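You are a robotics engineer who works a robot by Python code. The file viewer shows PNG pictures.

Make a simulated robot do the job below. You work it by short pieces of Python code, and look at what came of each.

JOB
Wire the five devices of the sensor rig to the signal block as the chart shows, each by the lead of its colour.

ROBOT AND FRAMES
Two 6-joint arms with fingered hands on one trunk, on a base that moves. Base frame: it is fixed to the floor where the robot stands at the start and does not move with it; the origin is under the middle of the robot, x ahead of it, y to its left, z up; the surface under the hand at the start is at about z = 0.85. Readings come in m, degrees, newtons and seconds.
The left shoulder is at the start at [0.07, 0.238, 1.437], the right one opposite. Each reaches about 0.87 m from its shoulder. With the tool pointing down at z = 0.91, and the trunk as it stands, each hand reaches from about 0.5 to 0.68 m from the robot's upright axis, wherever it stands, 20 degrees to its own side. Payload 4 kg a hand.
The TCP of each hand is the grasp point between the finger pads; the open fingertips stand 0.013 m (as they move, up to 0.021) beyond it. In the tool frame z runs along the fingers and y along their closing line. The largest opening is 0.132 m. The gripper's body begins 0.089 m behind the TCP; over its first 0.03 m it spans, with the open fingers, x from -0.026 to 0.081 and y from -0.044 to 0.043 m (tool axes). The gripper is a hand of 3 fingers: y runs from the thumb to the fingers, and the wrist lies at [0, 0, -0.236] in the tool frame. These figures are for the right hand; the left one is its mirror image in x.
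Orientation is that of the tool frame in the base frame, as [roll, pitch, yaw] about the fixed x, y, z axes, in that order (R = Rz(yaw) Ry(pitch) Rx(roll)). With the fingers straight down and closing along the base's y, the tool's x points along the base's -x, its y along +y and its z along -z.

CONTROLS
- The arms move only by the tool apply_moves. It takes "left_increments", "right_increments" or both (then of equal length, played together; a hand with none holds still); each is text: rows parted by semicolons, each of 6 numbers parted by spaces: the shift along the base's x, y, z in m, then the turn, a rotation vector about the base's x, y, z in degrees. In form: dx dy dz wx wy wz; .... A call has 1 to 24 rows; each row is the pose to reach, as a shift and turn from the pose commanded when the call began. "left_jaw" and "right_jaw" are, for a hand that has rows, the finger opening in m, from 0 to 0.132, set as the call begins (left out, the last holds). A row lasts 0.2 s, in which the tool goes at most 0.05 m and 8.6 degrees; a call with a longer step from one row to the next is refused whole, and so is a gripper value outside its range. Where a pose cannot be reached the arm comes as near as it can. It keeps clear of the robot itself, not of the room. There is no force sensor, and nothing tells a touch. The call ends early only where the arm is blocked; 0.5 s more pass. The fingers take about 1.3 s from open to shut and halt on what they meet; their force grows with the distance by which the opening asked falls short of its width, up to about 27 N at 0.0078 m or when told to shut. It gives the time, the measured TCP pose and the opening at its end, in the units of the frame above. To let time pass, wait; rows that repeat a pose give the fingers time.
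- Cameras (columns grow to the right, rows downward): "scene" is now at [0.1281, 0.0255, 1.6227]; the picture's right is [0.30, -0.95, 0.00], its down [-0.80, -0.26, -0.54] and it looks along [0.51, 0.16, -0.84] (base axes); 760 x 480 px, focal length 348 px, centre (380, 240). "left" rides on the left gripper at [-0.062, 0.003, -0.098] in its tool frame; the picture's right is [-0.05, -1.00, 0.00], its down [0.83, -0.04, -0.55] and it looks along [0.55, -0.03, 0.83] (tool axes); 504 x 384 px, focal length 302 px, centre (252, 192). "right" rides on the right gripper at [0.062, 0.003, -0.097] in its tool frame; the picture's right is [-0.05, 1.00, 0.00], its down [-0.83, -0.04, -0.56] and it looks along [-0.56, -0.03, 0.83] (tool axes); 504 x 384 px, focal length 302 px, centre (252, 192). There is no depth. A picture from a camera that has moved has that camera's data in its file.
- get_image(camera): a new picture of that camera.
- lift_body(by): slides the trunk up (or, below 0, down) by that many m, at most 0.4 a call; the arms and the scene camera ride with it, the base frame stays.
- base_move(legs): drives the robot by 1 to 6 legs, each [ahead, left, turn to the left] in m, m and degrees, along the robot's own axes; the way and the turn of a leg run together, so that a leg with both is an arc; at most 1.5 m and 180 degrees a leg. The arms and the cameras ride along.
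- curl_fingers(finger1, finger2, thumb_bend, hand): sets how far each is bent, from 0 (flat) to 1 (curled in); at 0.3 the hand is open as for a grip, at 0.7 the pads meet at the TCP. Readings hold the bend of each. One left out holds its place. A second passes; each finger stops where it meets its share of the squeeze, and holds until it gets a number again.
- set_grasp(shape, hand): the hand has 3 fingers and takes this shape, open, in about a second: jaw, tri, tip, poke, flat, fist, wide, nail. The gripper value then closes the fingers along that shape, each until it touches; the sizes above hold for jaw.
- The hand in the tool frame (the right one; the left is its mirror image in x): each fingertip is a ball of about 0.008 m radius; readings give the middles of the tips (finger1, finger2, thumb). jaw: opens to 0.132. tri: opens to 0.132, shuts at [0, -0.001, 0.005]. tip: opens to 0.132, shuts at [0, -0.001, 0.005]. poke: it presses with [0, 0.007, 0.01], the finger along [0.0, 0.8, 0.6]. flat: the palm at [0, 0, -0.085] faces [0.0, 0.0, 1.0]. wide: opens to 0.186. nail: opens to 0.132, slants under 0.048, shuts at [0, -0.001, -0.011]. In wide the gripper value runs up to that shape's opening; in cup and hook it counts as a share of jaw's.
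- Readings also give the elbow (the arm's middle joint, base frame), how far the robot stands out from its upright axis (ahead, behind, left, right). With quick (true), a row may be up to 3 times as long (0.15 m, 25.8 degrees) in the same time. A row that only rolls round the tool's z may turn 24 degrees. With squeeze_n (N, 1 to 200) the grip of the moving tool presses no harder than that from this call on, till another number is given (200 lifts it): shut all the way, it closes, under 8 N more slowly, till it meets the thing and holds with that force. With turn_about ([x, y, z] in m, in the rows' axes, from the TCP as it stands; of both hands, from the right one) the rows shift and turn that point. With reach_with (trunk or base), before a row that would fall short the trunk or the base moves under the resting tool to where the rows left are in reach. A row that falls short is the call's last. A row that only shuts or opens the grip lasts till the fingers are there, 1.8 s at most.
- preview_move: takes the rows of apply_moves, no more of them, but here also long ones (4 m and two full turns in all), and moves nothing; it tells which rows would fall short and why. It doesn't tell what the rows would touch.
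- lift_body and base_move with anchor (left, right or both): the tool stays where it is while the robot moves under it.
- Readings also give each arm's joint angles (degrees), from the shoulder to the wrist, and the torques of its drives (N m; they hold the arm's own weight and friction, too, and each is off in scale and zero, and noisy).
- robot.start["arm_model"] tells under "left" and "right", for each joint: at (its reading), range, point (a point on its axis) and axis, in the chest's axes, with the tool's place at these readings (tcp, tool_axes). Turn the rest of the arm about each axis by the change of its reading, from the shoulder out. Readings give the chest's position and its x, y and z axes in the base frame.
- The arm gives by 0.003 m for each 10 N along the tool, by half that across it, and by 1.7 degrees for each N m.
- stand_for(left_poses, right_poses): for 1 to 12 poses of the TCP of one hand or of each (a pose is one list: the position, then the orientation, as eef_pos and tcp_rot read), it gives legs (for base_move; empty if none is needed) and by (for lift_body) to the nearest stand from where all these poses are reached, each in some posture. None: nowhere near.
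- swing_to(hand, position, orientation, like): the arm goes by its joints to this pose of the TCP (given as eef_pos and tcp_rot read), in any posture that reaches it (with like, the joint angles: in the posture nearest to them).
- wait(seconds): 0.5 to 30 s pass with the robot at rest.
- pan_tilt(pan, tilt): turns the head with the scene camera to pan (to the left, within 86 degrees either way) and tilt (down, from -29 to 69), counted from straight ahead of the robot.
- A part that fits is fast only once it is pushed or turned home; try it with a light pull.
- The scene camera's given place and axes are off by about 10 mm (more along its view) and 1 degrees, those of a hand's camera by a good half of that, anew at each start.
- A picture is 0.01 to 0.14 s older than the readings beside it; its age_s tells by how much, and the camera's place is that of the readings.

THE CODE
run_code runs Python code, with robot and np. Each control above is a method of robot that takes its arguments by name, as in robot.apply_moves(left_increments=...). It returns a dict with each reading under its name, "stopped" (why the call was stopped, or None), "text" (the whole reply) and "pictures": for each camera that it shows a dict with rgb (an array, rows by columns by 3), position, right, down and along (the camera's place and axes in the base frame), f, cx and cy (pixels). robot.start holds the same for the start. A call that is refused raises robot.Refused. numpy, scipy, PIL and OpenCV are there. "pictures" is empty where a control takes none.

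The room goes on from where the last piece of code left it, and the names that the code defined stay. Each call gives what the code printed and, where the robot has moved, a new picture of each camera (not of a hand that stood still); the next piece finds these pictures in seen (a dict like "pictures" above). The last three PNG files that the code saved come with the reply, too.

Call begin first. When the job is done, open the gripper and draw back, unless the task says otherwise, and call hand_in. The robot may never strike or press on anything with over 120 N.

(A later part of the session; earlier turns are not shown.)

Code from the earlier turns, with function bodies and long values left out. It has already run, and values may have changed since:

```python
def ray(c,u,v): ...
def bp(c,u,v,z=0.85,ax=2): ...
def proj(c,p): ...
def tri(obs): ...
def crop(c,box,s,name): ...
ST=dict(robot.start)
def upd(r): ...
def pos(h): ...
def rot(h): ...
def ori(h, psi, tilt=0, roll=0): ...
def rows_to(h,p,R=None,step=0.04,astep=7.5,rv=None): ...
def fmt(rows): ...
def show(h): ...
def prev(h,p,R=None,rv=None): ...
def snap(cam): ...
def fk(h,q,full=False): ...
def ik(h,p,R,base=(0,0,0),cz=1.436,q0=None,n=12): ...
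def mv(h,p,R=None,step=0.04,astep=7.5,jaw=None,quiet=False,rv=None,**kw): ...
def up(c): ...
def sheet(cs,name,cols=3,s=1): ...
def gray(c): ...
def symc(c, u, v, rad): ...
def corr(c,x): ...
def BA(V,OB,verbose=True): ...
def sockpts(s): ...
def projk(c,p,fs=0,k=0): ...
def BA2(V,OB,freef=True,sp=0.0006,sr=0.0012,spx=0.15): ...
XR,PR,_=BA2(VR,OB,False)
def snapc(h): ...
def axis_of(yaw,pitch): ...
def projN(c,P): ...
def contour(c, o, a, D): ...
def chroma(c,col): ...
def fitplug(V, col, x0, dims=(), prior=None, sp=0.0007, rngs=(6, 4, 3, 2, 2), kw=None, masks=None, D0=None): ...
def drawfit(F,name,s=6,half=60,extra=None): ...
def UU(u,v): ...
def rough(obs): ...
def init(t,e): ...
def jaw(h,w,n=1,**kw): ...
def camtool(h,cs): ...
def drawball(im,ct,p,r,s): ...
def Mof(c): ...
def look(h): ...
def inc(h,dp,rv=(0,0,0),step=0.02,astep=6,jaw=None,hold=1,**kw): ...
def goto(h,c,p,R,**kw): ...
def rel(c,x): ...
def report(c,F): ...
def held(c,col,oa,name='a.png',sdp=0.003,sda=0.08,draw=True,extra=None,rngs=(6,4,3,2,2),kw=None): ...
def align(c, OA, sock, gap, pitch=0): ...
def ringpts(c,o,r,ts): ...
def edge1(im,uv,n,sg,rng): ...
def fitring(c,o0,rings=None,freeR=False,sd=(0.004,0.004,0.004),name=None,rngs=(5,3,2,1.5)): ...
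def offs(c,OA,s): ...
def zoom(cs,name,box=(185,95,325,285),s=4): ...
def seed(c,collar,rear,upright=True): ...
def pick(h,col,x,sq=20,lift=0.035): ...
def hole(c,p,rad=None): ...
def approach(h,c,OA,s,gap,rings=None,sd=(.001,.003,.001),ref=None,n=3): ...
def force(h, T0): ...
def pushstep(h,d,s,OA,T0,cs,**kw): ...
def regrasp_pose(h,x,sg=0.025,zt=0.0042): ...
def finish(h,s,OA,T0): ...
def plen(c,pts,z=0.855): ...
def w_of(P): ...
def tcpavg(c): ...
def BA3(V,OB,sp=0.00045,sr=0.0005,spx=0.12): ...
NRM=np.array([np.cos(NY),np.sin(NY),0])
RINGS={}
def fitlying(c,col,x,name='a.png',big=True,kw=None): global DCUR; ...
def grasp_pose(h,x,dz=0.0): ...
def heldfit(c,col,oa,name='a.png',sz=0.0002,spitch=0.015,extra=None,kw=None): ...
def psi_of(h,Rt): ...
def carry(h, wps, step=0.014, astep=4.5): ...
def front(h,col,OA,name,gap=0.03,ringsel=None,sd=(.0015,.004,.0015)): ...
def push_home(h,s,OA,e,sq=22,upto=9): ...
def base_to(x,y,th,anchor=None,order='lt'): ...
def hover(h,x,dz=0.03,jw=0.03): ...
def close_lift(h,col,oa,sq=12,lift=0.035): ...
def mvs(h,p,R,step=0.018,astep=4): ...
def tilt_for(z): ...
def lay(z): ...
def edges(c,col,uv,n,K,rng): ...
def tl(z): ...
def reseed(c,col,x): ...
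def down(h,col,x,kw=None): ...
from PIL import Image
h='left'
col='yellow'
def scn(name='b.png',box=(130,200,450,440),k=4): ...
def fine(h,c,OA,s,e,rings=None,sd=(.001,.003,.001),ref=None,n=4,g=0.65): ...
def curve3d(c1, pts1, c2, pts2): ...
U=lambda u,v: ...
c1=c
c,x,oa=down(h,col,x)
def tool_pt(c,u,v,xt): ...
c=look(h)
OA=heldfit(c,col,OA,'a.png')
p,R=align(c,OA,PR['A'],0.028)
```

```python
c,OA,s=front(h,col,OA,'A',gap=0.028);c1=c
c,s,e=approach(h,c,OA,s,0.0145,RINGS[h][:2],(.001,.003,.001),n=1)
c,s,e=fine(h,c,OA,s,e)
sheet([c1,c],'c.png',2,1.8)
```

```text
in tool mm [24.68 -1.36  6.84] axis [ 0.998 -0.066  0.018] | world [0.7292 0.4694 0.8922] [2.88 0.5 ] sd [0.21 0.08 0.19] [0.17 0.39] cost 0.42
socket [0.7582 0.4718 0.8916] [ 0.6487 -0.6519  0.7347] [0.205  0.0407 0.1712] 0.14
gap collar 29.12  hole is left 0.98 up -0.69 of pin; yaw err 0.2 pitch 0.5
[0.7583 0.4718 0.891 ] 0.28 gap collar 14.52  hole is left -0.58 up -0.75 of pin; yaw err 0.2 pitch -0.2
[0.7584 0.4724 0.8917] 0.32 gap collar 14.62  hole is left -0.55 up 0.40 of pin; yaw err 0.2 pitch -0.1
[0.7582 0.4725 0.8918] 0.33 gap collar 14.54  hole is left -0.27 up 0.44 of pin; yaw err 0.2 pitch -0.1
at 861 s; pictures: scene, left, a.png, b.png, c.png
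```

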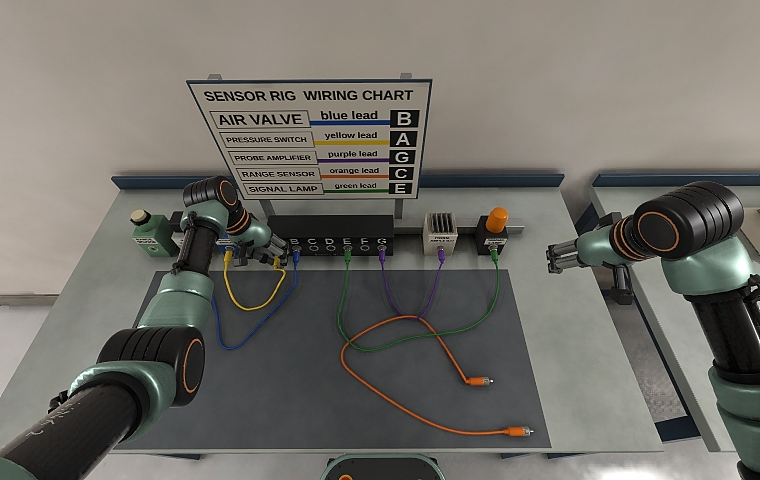

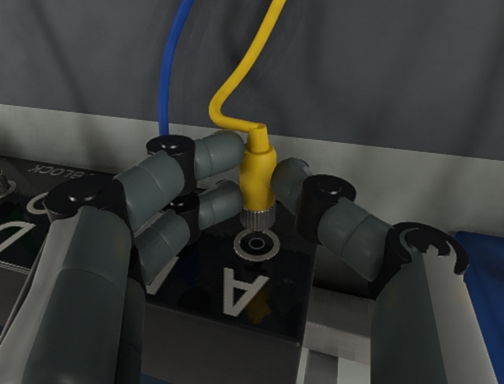

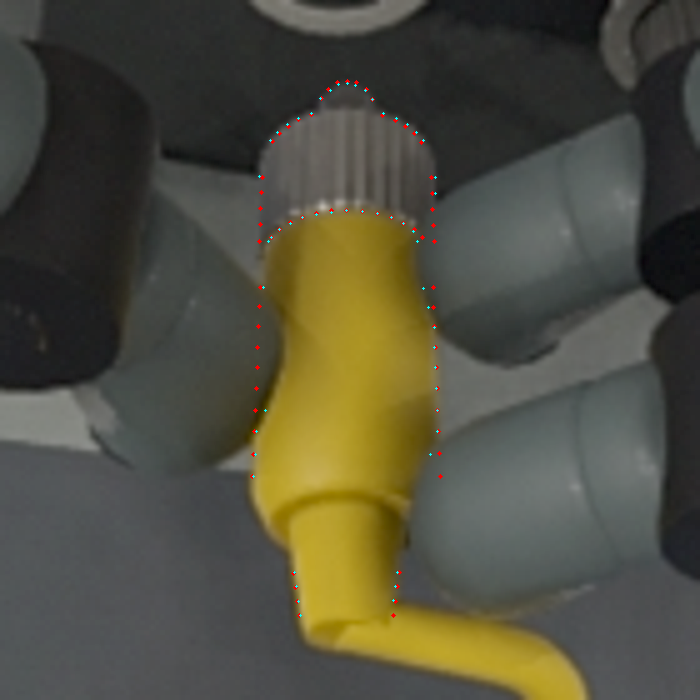

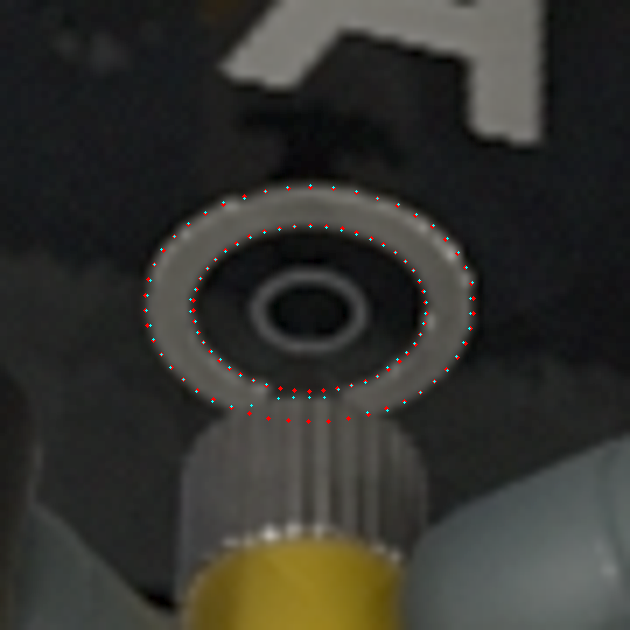

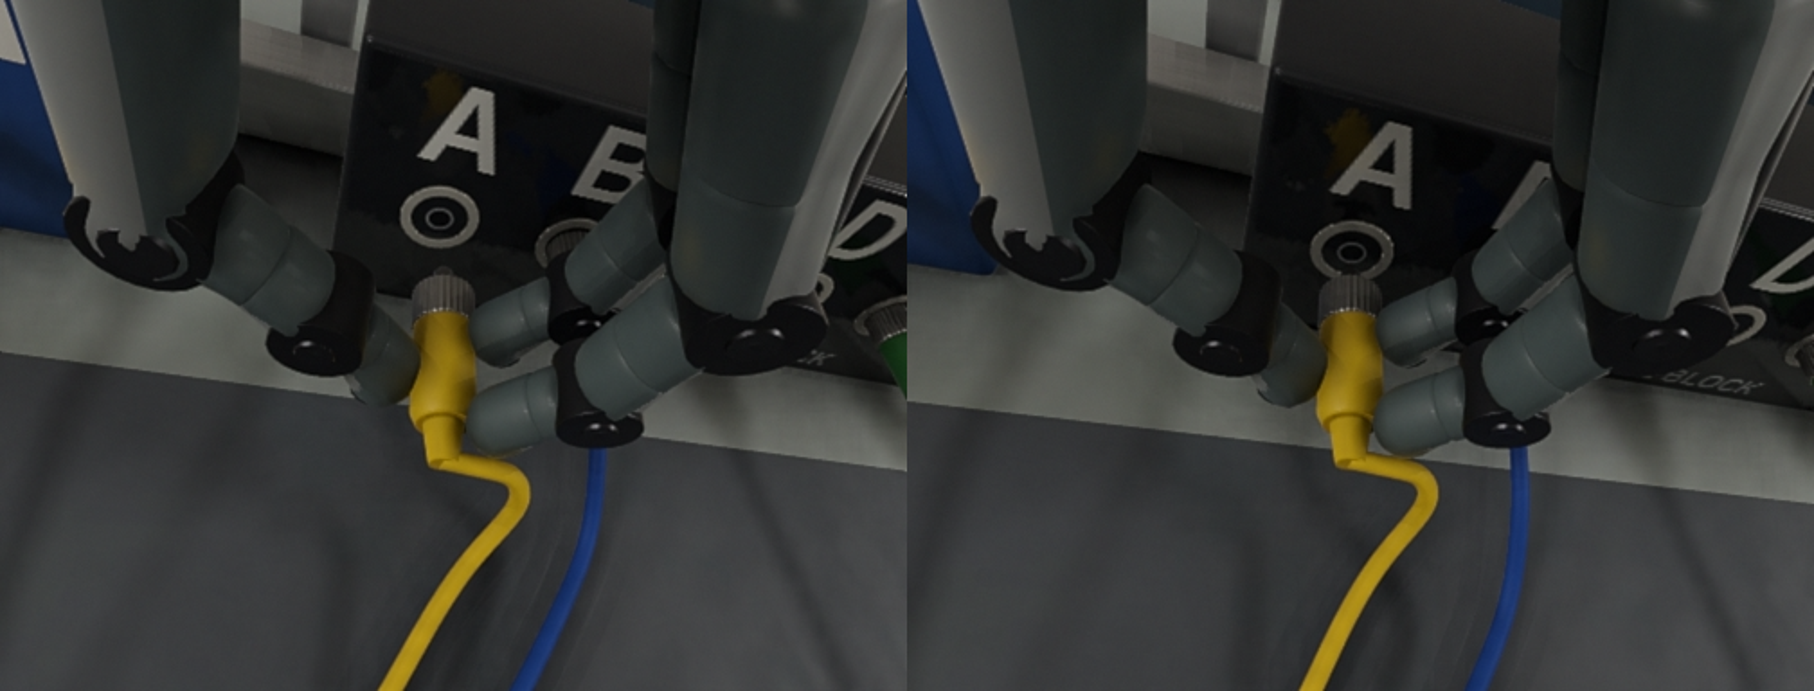

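```python
ok,T0=push_home(h,s,OA,e);print(ok)
```

```text
F [ 2.4 -0.1  0.7] open 0.0117 gap collar 7.37  hole is left 0.11 up 0.84 of pin; yaw err 0.1 pitch -0.3
F [5.8 0.2 1.1] open 0.0115 gap collar 4.91  hole is left 0.45 up 1.31 of pin; yaw err -0.0 pitch -0.3
F [7.8 0.4 2.8] open 0.0115 gap collar 4.33  hole is left -0.18 up 0.97 of pin; yaw err -0.0 pitch -0.4
F [10.5  0.5  4. ] open 0.0115 gap collar 3.79  hole is left 0.47 up 2.07 of pin; yaw err -0.0 pitch -0.5
F [8.4 0.1 2.8] open 0.0115 gap collar -1.41  hole is left 0.28 up 2.72 of pin; yaw err 0.0 pitch -0.5
True
at 866 s; pictures: scene, left, a.png
```

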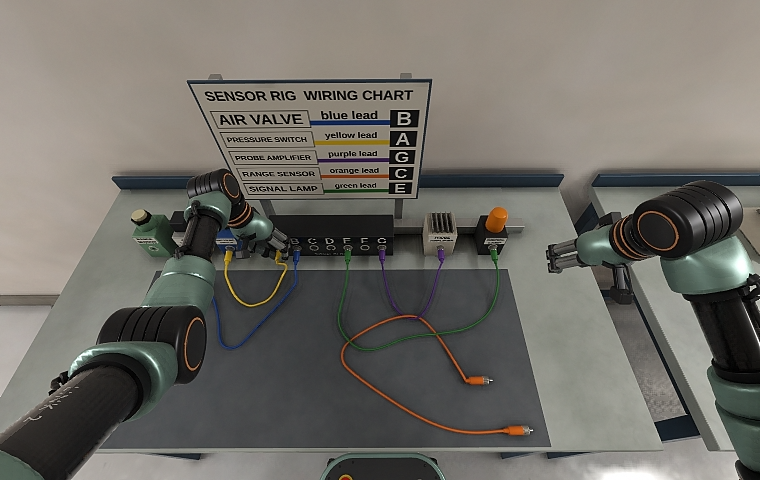

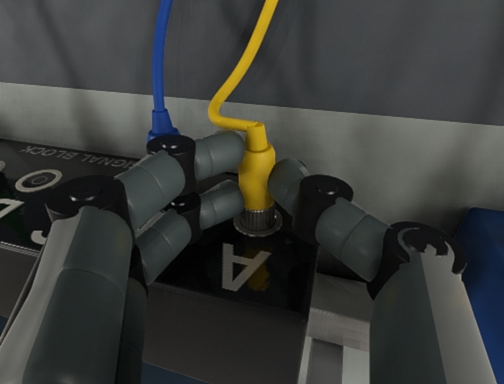

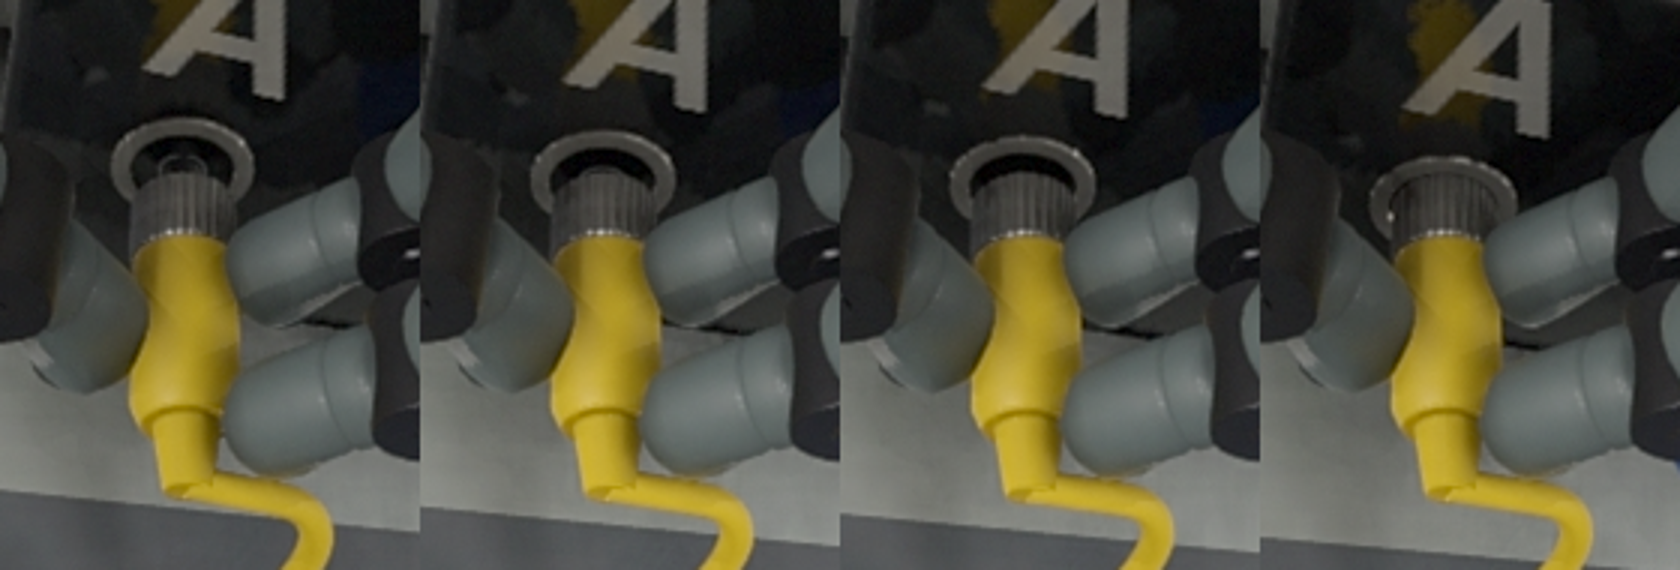

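```python
c=finish(h,s,OA,T0)
mv(h,[0.65,0.50,0.985],ori(h,3,8),step=0.02,jaw=0.05)
c=look(h);sheet([c],'b.png',1,2.5)
```

```text
F [9.7 0.3 3.5] open 0.0115 gap collar -1.54  hole is left 0.22 up 2.71 of pin; yaw err -0.0 pitch -0.5
F [ 3.3 -0.1  1.7] open 0.0115 gap collar -1.80  hole is left 0.18 up 2.13 of pin; yaw err 0.2 pitch -0.0
F [-2.6 -0.9 -1.2] open 0.0102 gap collar 0.42  hole is left -0.12 up -0.38 of pin; yaw err 0.1 pitch 0.2
open 0.0276 [0.62, 0.61, 0.61] [[-0.0118, 0.0226, 0.0047], [0.0118, 0.0215, 0.0065], [-0.0003, -0.0237, 0.004]] None
left t 875.5 pos [0.6503 0.5003 0.9861] rot [179.8, -8.1, 2.9] open 0.0495 q [15.3, 8.7, 0.0, 99.7, 9.1, -106.6, -88.6]
at 876 s; pictures: scene, left, a.png, b.png
```

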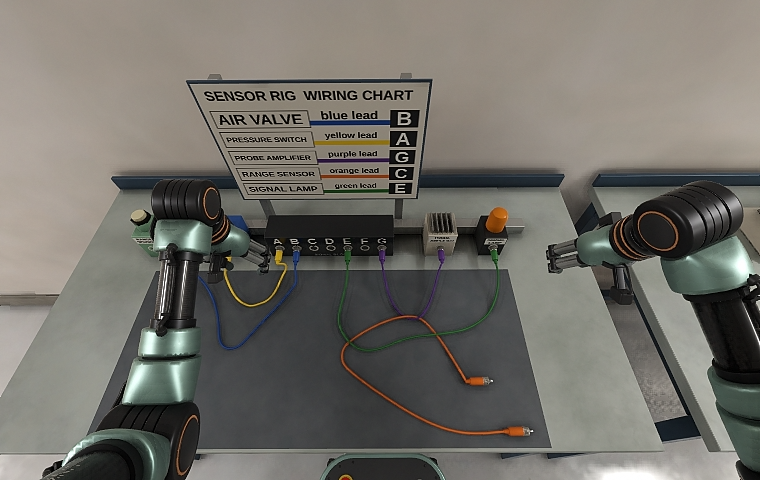

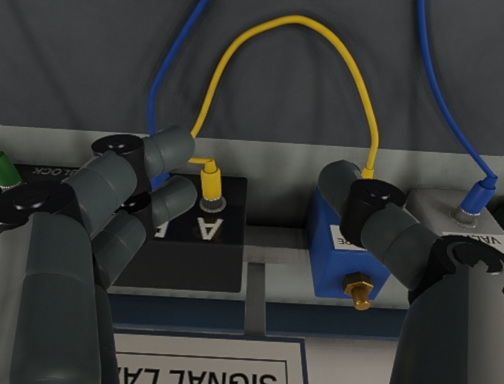

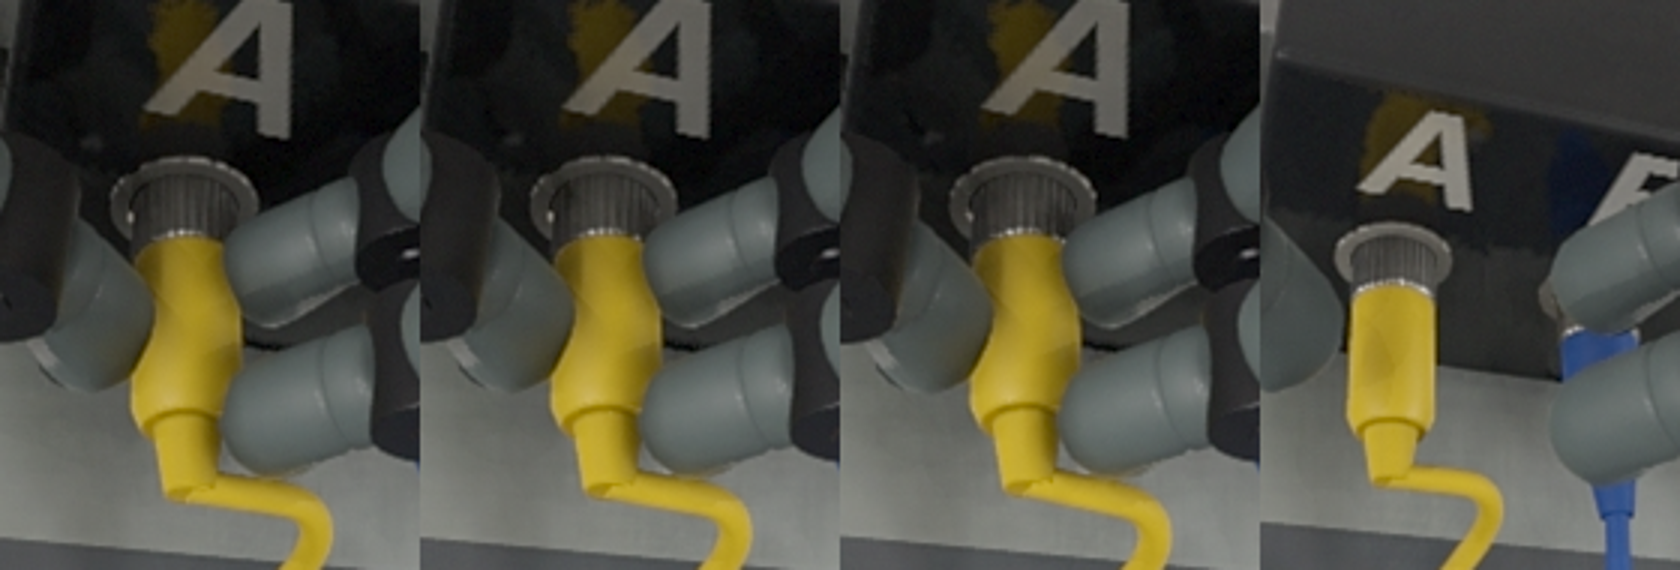

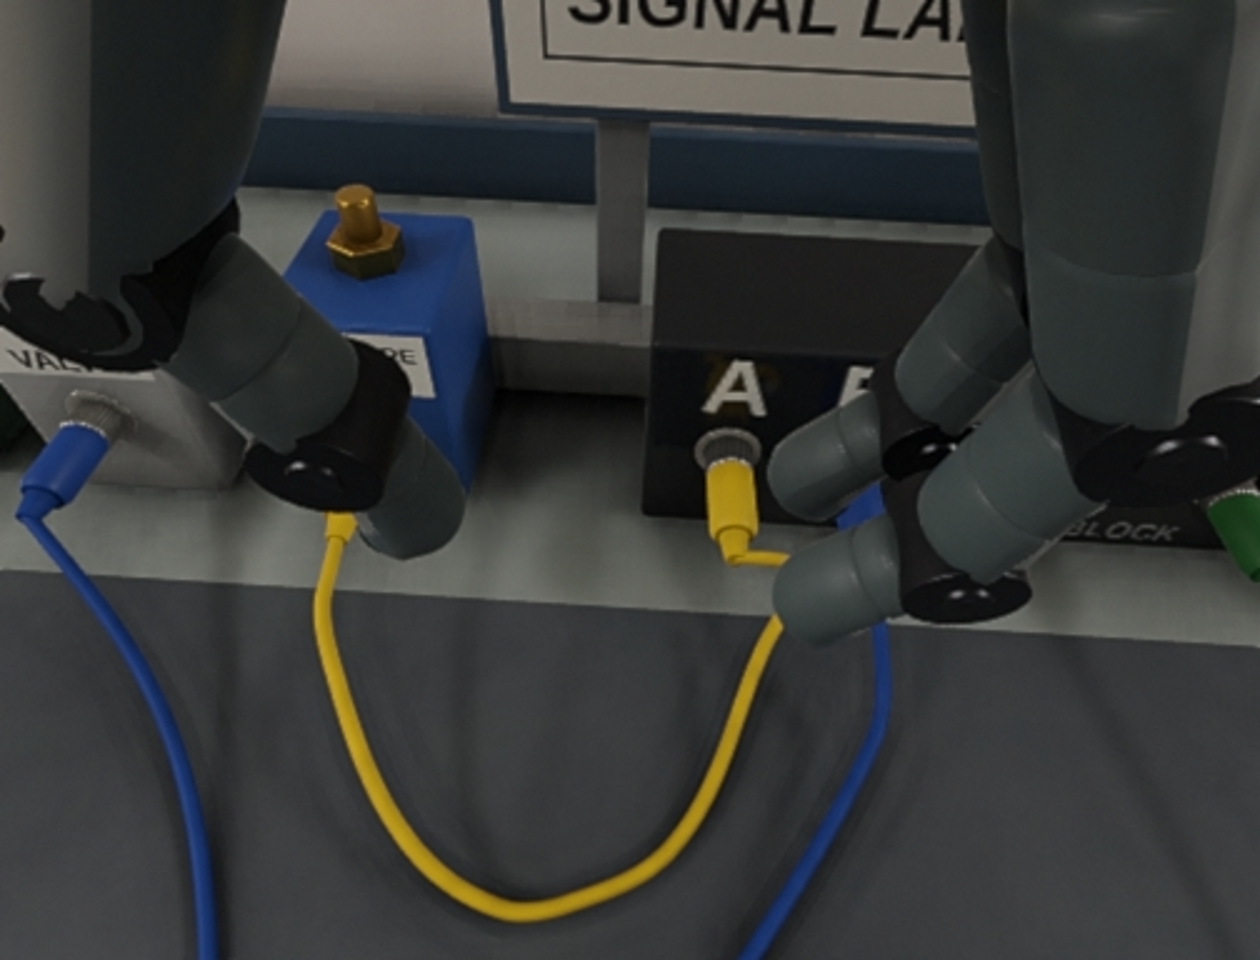

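```python
mv(h,[0.62,0.45,1.04],ori(h,20,15),step=0.03)
sc=scn('a.png',(320,270,560,450),5)
for nm,(q1,q2) in dict(O2=((528,431),(505,432)),O1=((488,381),(467,381))).items(): print(nm,seed(sc,q1,q2,False))
for b_ in [(-0.08,-0.42,15),(-0.10,-0.35,15),(-0.10,-0.30,20),(-0.08,-0.40,10),(-0.08,-0.45,0),(-0.10,-0.30,-10)]:
    print(b_,ik('left',np.array([0.37,-0.05,0.865]),ori('left',-85,2),b_,1.40))
m=ST['arm_model']['left'];print(m if isinstance(m,str) else {k:v for k,v in m.items()})
```

```text
left t 876.6 pos [0.6205 0.4496 1.0394] rot [-179.6, -15.2, 20.3] open 0.0498 q [9.6, -6.7, 0.0, 117.2, -12.4, -111.7, -78.5]
O2 [ 0.3766 -0.0811  0.8595 -1.4807  0.0262]
O1 [ 0.4625 -0.0172  0.8595 -1.5188  0.0262]
(-0.08, -0.42, 15) [array([ 21.,   1.,  72.,   3., -94., 170.])]
(-0.1, -0.35, 15) []
(-0.1, -0.3, 20) []
(-0.08, -0.4, 10) []
(-0.08, -0.45, 0) [array([   6.,   26.,   85., -152.,   92.,    3.])]
(-0.1, -0.3, -10) [array([  -0.,   18.,   97., -160.,   96.,   17.]), array([  -0.,   18.,   97.,   20.,  -96., -163.])]
{'at': [5.4, 80.37, 0.0, 111.79, -96.99, 98.53, -68.28], 'range': [[-66.0, 170.0], [-23.0, 147.0], [0.0, 0.0], [2.0, 144.0], [-164.0, 164.0], [-115.0, 115.0], [-172.0, 172.0]], 'point': [[0.0667, 0.1663, 0.0008], [0.0667, 0.2361, 0.0009], [0.0682, 0.3309, -0.0151], [0.1016, 0.5522, -0.0493], [0.2058, 0.5426, -0.0376], [0.4028, 0.4641, -0.0052], [0.403, 0.4641, -0.0602]], 'axis': [[0.0, -1.0, -0.0011], [0.9953, -0.0001, 0.0964], [0.0, 0.0, 0.0], [0.095, -0.1662, -0.9815], [-0.9182, 0.3661, -0.1509], [0.37, 0.929, 0.0024], [-0.0034, -0.0013, 1.0]], 'slides': [False, False, False, False, False, False, False], 'tcp': [0.4036, 0.4644, -0.2416], 'tool_axes': [[-1.0, 0.0, -0.0034], [0.0, 1.0, 0.0013], [0.0034, 0.0013, -1.0]]}
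at 877 s; pictures: scene, left, a.png
```

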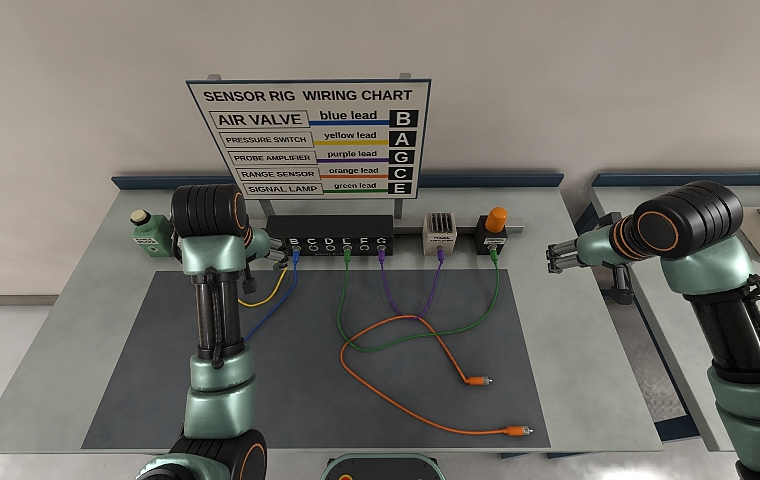

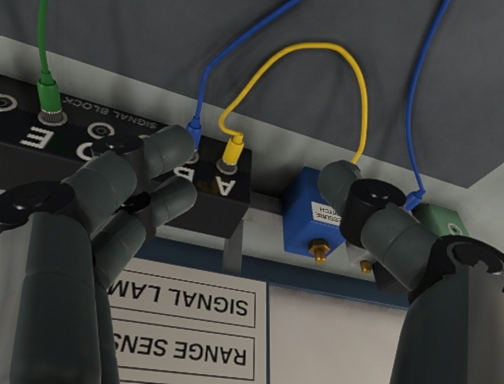

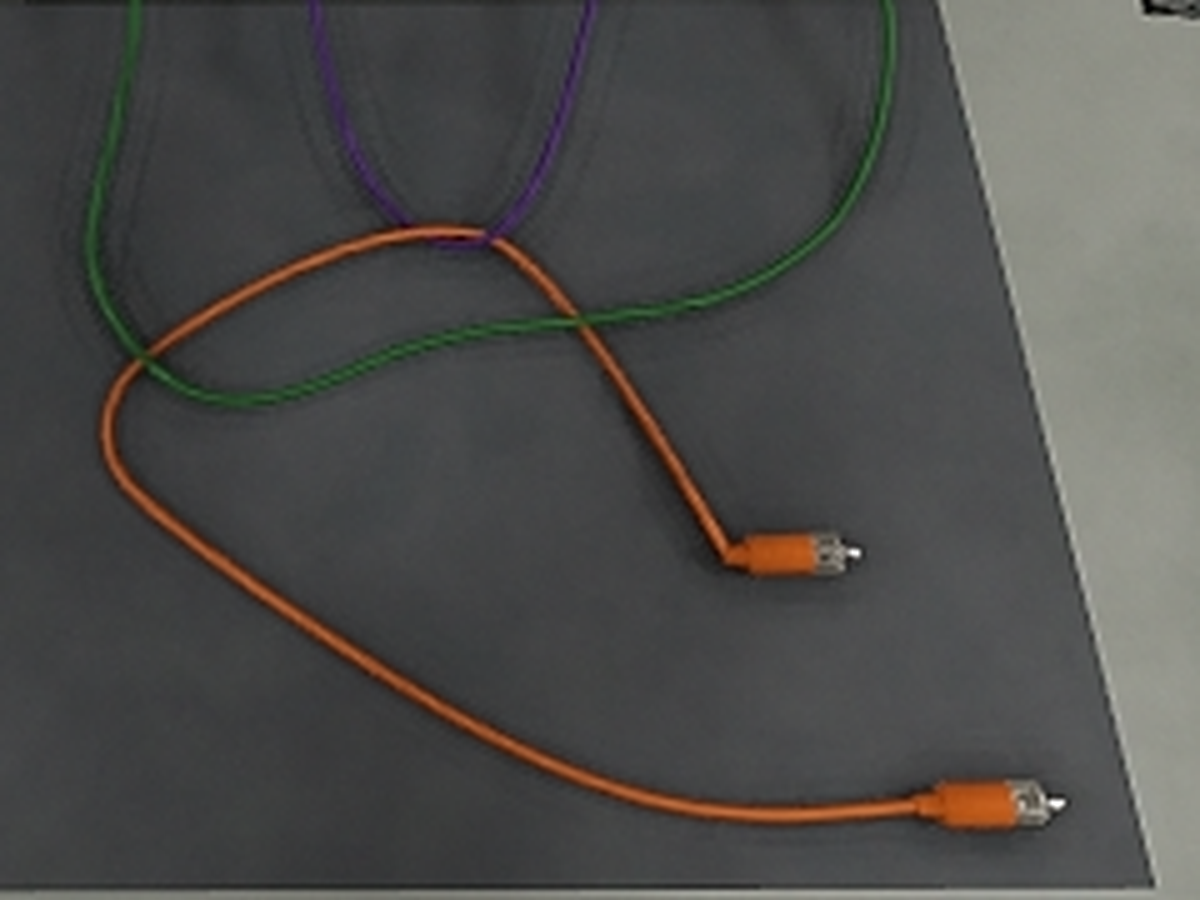

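```python
base_to(-0.08,0.10,3)
print(ST['stands out'],ST['right_elbow'],ST['left_elbow'])
upd(robot.pan_tilt(pan=-55,tilt=50));scR=snap('scene');Image.fromarray(scR['rgb']).resize((1520,960),Image.LANCZOS).save('a.png')
upd(robot.pan_tilt(pan=65,tilt=50));scL=snap('scene');Image.fromarray(scL['rgb']).resize((1520,960),Image.LANCZOS).save('b.png')
upd(robot.pan_tilt(pan=0,tilt=55))
```

```text
base [-0.0813, 0.0963, 2.7] None []
[0.519, 0.251, 0.3, 0.51] [0.0538, -0.3261, 1.1587] [0.0609, 0.3082, 1.105]
at 885 s; pictures: scene, right, left, a.png, b.png
```

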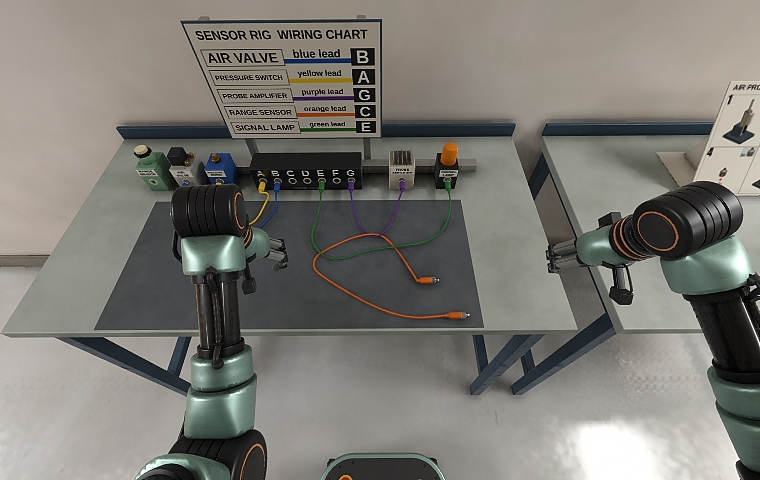

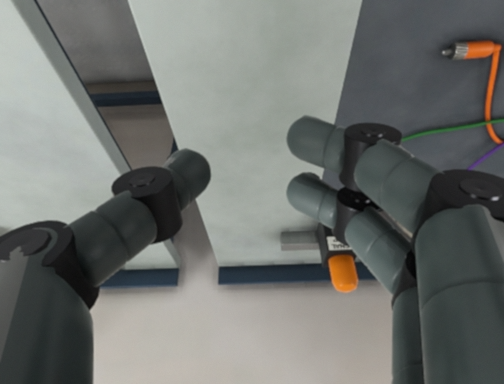

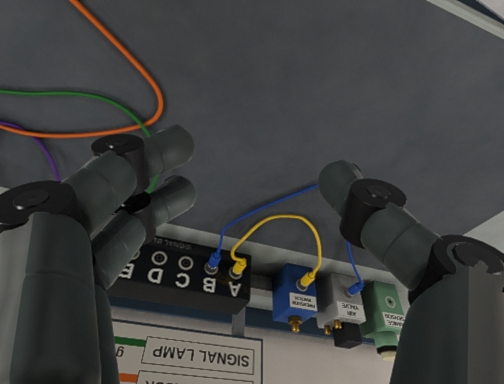

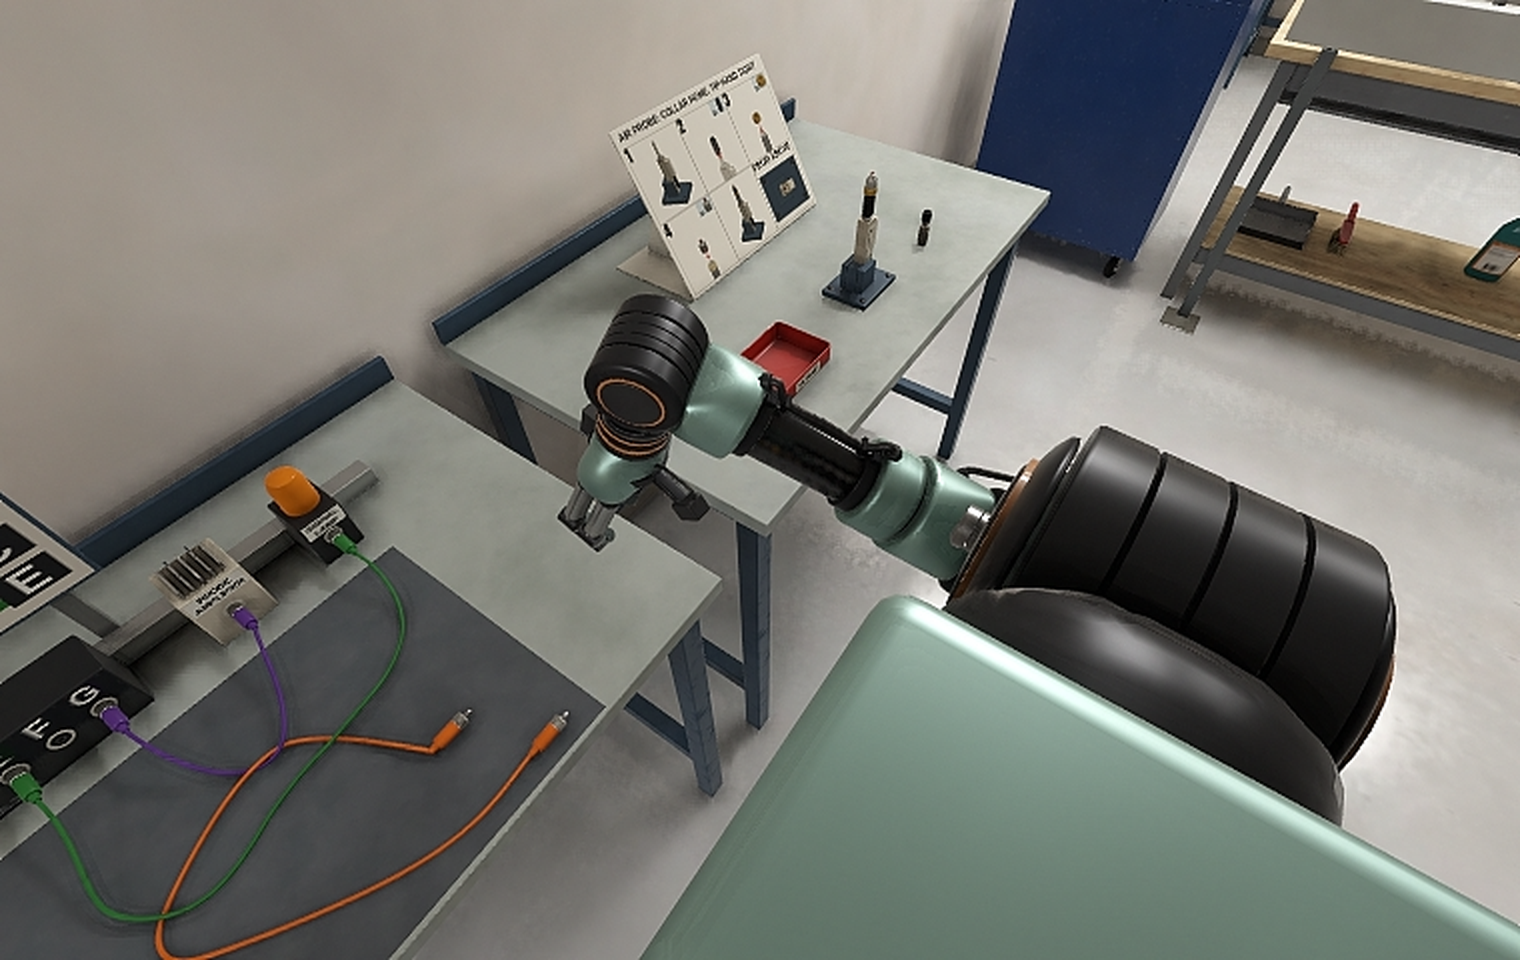

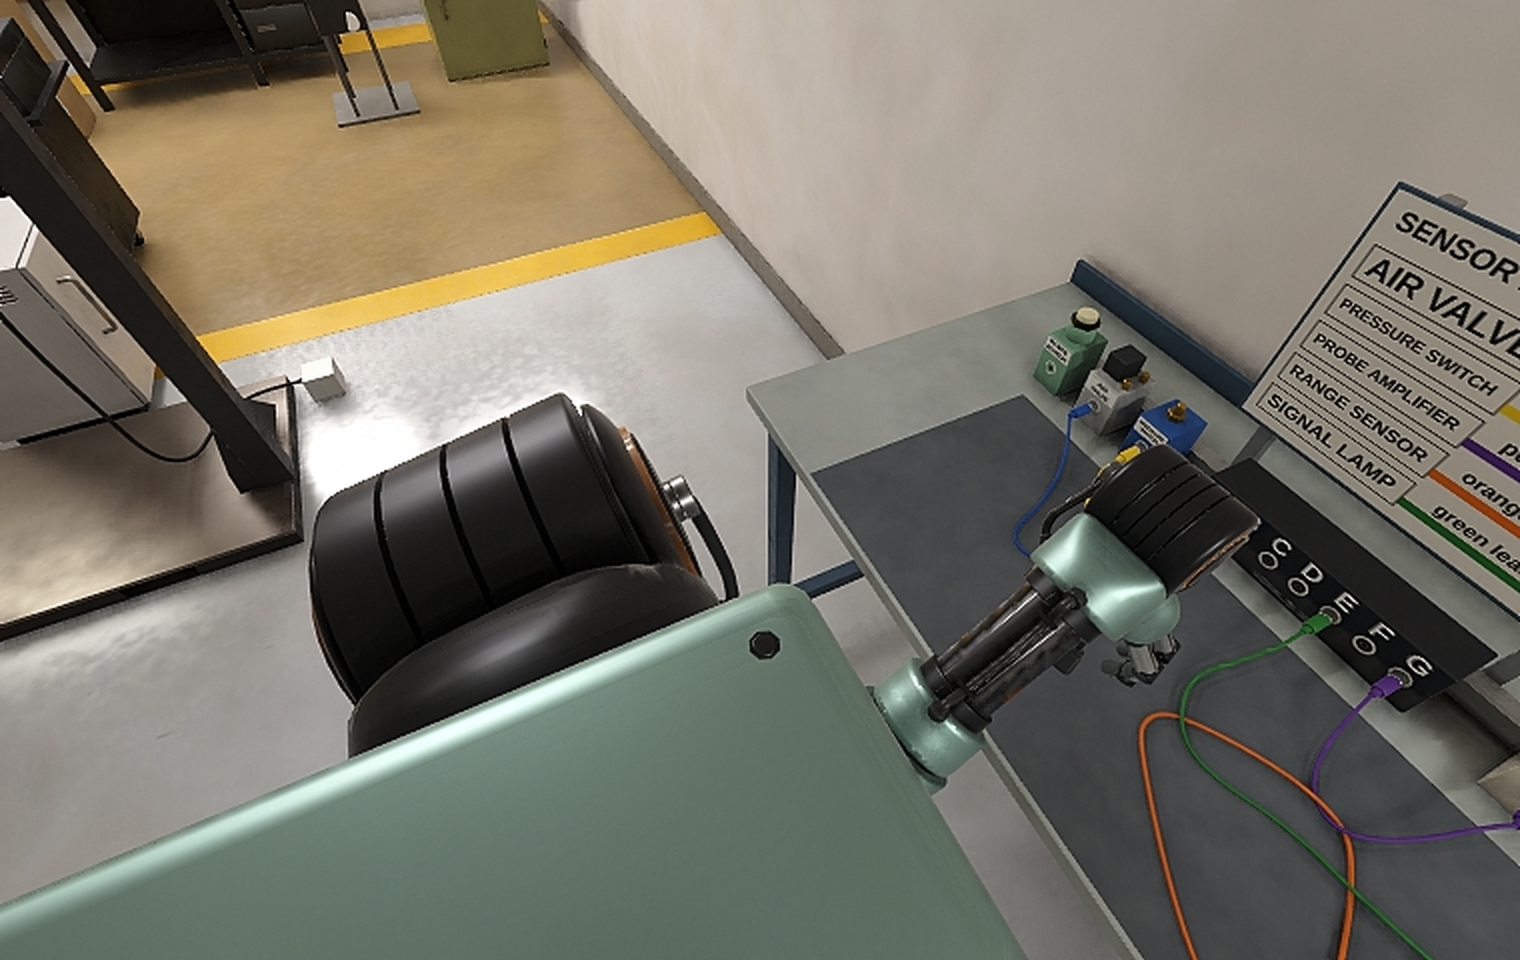

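```python
print('left floor things',[np.round(bp(scL,u/2,v/2,0.0),2) for u,v in [(300,540),(290,380),(325,395),(0,640)]],'bin',np.round(bp(scR,790/2,360/2,0.88),2),'stand',np.round(bp(scR,860/2,285/2,0.86),2))
p=pos(h)+np.array([0.0,0.02,-0.07]);mv(h,p,ori(h,20,0),step=0.03,jaw=0.03)
inc(h,[0,0,0],[0,0,115],astep=8.5);inc(h,[0,0,0],[0,0,118],astep=8.5);show(h)
base_to(-0.06,-0.47,3);base_to(-0.05,-0.48,22);show(h);show('right')
col='orange';x=np.array([0.3766,-0.0811,0.8595,-1.4807,0.0262])
p,R=grasp_pose(h,x,0.05);print(p,(R*rot(h).inv()).as_rotvec(degrees=True))
```

```text
left floor things [array([-0.77,  1.72,  0.  ]), array([-0.81,  2.46,  0.  ]), array([-0.7 ,  2.33,  0.  ]), array([-1.47,  1.67,  0.  ])] bin [ 0.52 -0.67  0.88] stand [ 0.55 -0.94  0.86]
left t 885.9 pos [0.3924 0.3741 0.969 ] rot [180.0, -0.2, 19.9] open 0.0284 q [14.7, 2.8, 0.0, 98.3, 2.9, -112.8, -72.4]
left t 892.5 pos [0.3918 0.3742 0.97  ] rot [179.7, 0.0, -107.0] open 0.029 q [14.9, 3.0, 0.0, 98.0, 3.1, -113.2, 160.5]
base [-0.0573, -0.4741, 2.9] None []
base [-0.0529, -0.4789, 21.7] None []
left t 897.9 pos [ 0.3068 -0.0617  0.9688] rot [-179.8, -0.1, -87.9] open 0.0289 q [14.8, 3.1, 0.0, 98.2, 3.4, -112.8, 160.7]
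right t 897.9 pos [ 0.5027 -0.6164  1.0789] rot [179.9, 19.8, -158.1] open 0.0279 q [2.8, 37.5, 0.0, 126.3, 36.6, -102.1, -68.3]
[ 0.3739 -0.056   0.9145] [-2.4714  1.0455  3.0344]
at 898 s; pictures: scene, right, left
```

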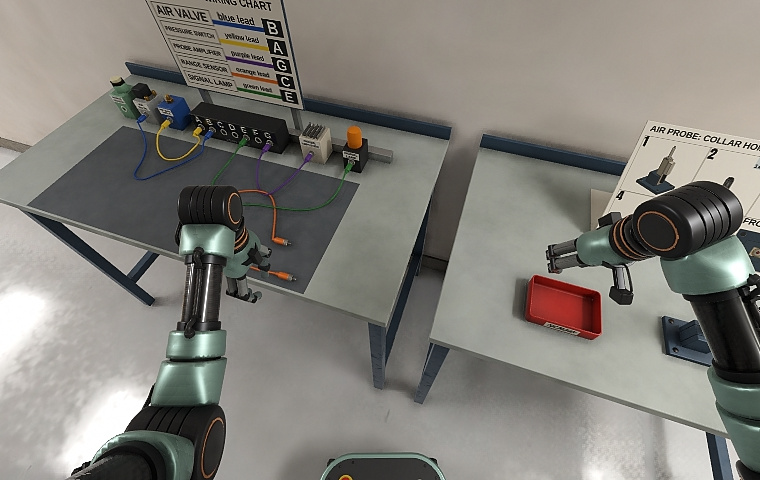

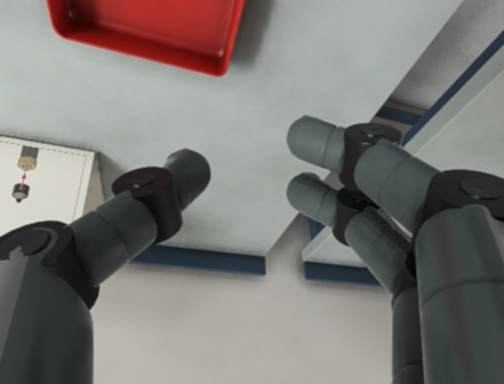

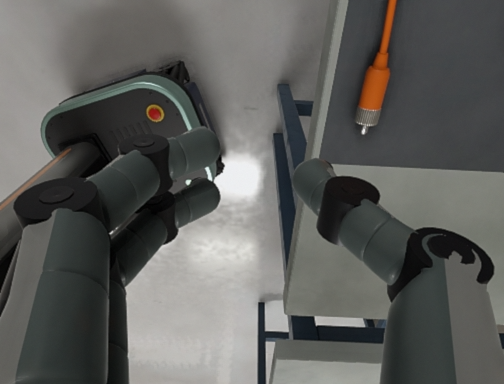

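```python
c=look(h);x=seed(c,(367,116),(381,59),False);print(x)
c=hover(h,x,dz=0.03,jw=0.03)
x=fitlying(c,col,reseed(c,col,x))
c,x,oa=down(h,col,x);show(h)
sheet([c],'b.png',1,2)
```

```text
[ 0.3863 -0.0722  0.8595 -1.5023  0.0262]
left t 900.0 pos [ 0.3844 -0.0465  0.8935] rot [178.8, -2.3, -86.2] open 0.0289 q [28.8, 1.0, 0.0, 63.8, 2.8, -94.3, 161.5]
in tool mm [23.41 -1.56 35.32] axis [1.    0.005 0.017] | world [ 0.387  -0.0713  0.8594] [-86.55   1.31] sd [0.07 0.15 0.19] [0.14 0.27] cost 0.39
   radii 7.36 4.11
in tool mm [24.08  0.28 22.52] axis [1.    0.002 0.027] | world [ 0.3855 -0.071   0.8593] [-86.38   1.19] sd [0.07 0.16 0.19] [0.14 0.26] cost 0.50
   radii 7.33 7.63
in tool mm [25.26 -1.32  7.98] axis [ 1.    -0.005  0.027] | world [ 0.3862 -0.0713  0.8593] [-86.41   1.14] sd [0.06 0.17 0.19] [0.12 0.27] cost 0.50
   radii 7.38 7.76
   d [ 0.7 -0.4 -1.6] yaw 0.3 F [ 0.  -0.6 -4. ] z 0.8661
left t 902.2 pos [ 0.3836 -0.0456  0.8655] rot [179.1, -2.7, -86.6] open 0.0293 q [29.4, 1.2, 0.0, 57.7, 3.3, -88.7, 160.7]
at 902 s; pictures: scene, left, a.png, b.png
```

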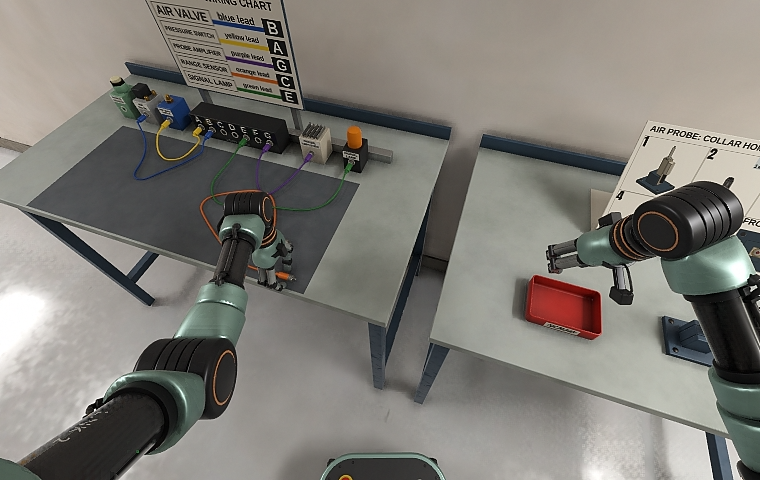

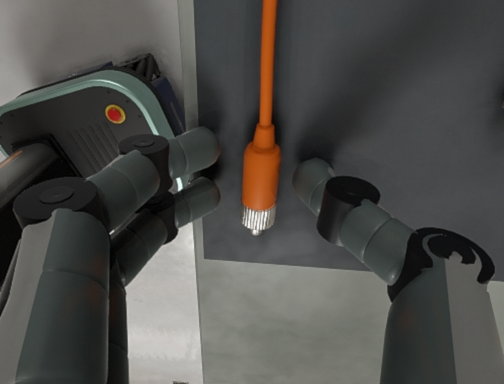

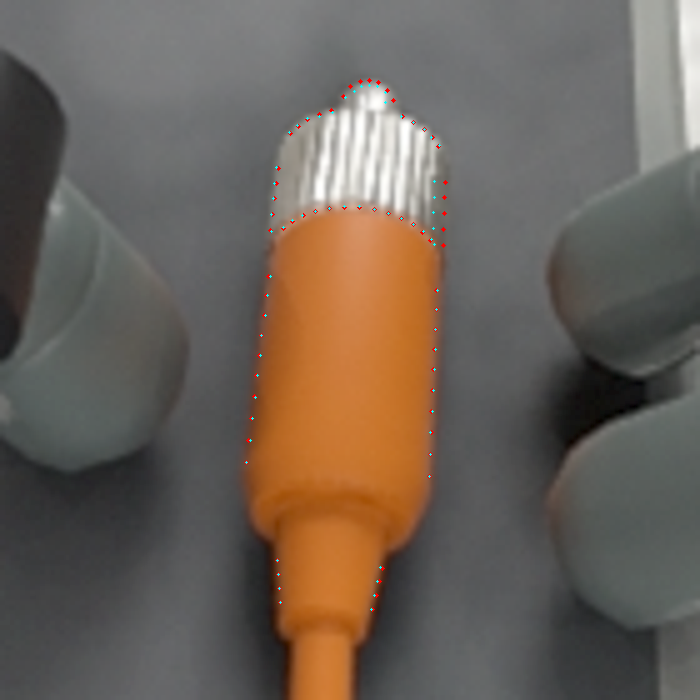

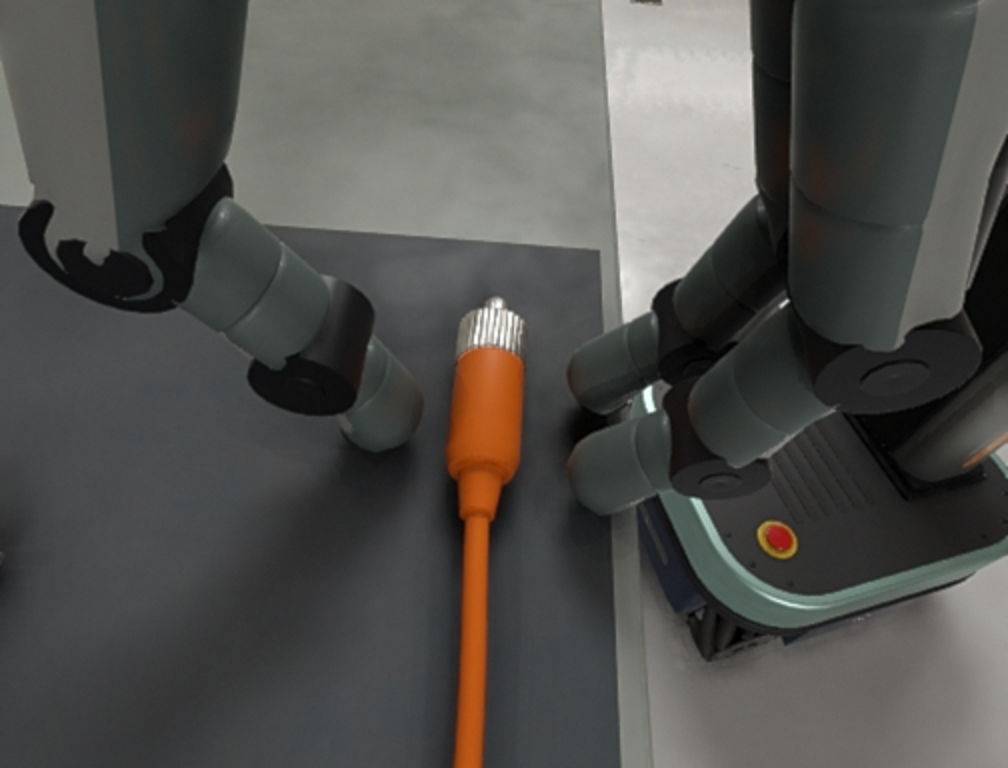

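```python
T0=np.array(ST[h+'_joint torques'])
inc(h,[0.0007,0,-0.0011],hold=2);c=look(h);print(force(h,T0),c['tcp'])
x=fitlying(c,col,x,big=(6,4,3,2,2));oa=rel(c,x)
c,OA=close_lift(h,col,oa)
```

```text
[ 0.8 -0.  -1.9] [ 0.3843 -0.0464  0.865 ]
in tool mm [24.88 -0.6   6.84] axis [ 1.    -0.008  0.026] | world [ 0.3862 -0.0715  0.8593] [-86.35   1.1 ] sd [0.06 0.17 0.19] [0.12 0.26] cost 0.52
   radii 7.35 7.65
open 0.0109 [0.68, 0.68, 0.66] [[-0.0114, 0.012, 0.0052], [0.0129, 0.0105, 0.005], [0.0003, -0.015, 0.0044]] None
settled 0.0109 [[-0.0114, 0.012, 0.0052], [0.0129, 0.0105, 0.005], [0.0003, -0.015, 0.0044]]
in tool mm [24.56 -2.62  6.93] axis [ 0.995 -0.091  0.04 ] | world [ 0.3885 -0.0712  0.8592] [-81.7    0.28] sd [0.06 0.19 0.18] [0.11 0.35] cost 0.43
in tool mm [24.06 -2.62  7.12] axis [ 0.994 -0.097  0.05 ] | world [ 0.3887 -0.0696  0.8916] [-81.25  -0.31] sd [0.09 0.21 0.19] [0.16 0.4 ] cost 0.62
opening 0.01 [[-0.0115, 0.0125, 0.0048], [0.0116, 0.0112, 0.0058], [0.0003, -0.015, 0.0044]]
at 906 s; pictures: scene, left, a.png, b.png, c.png
```

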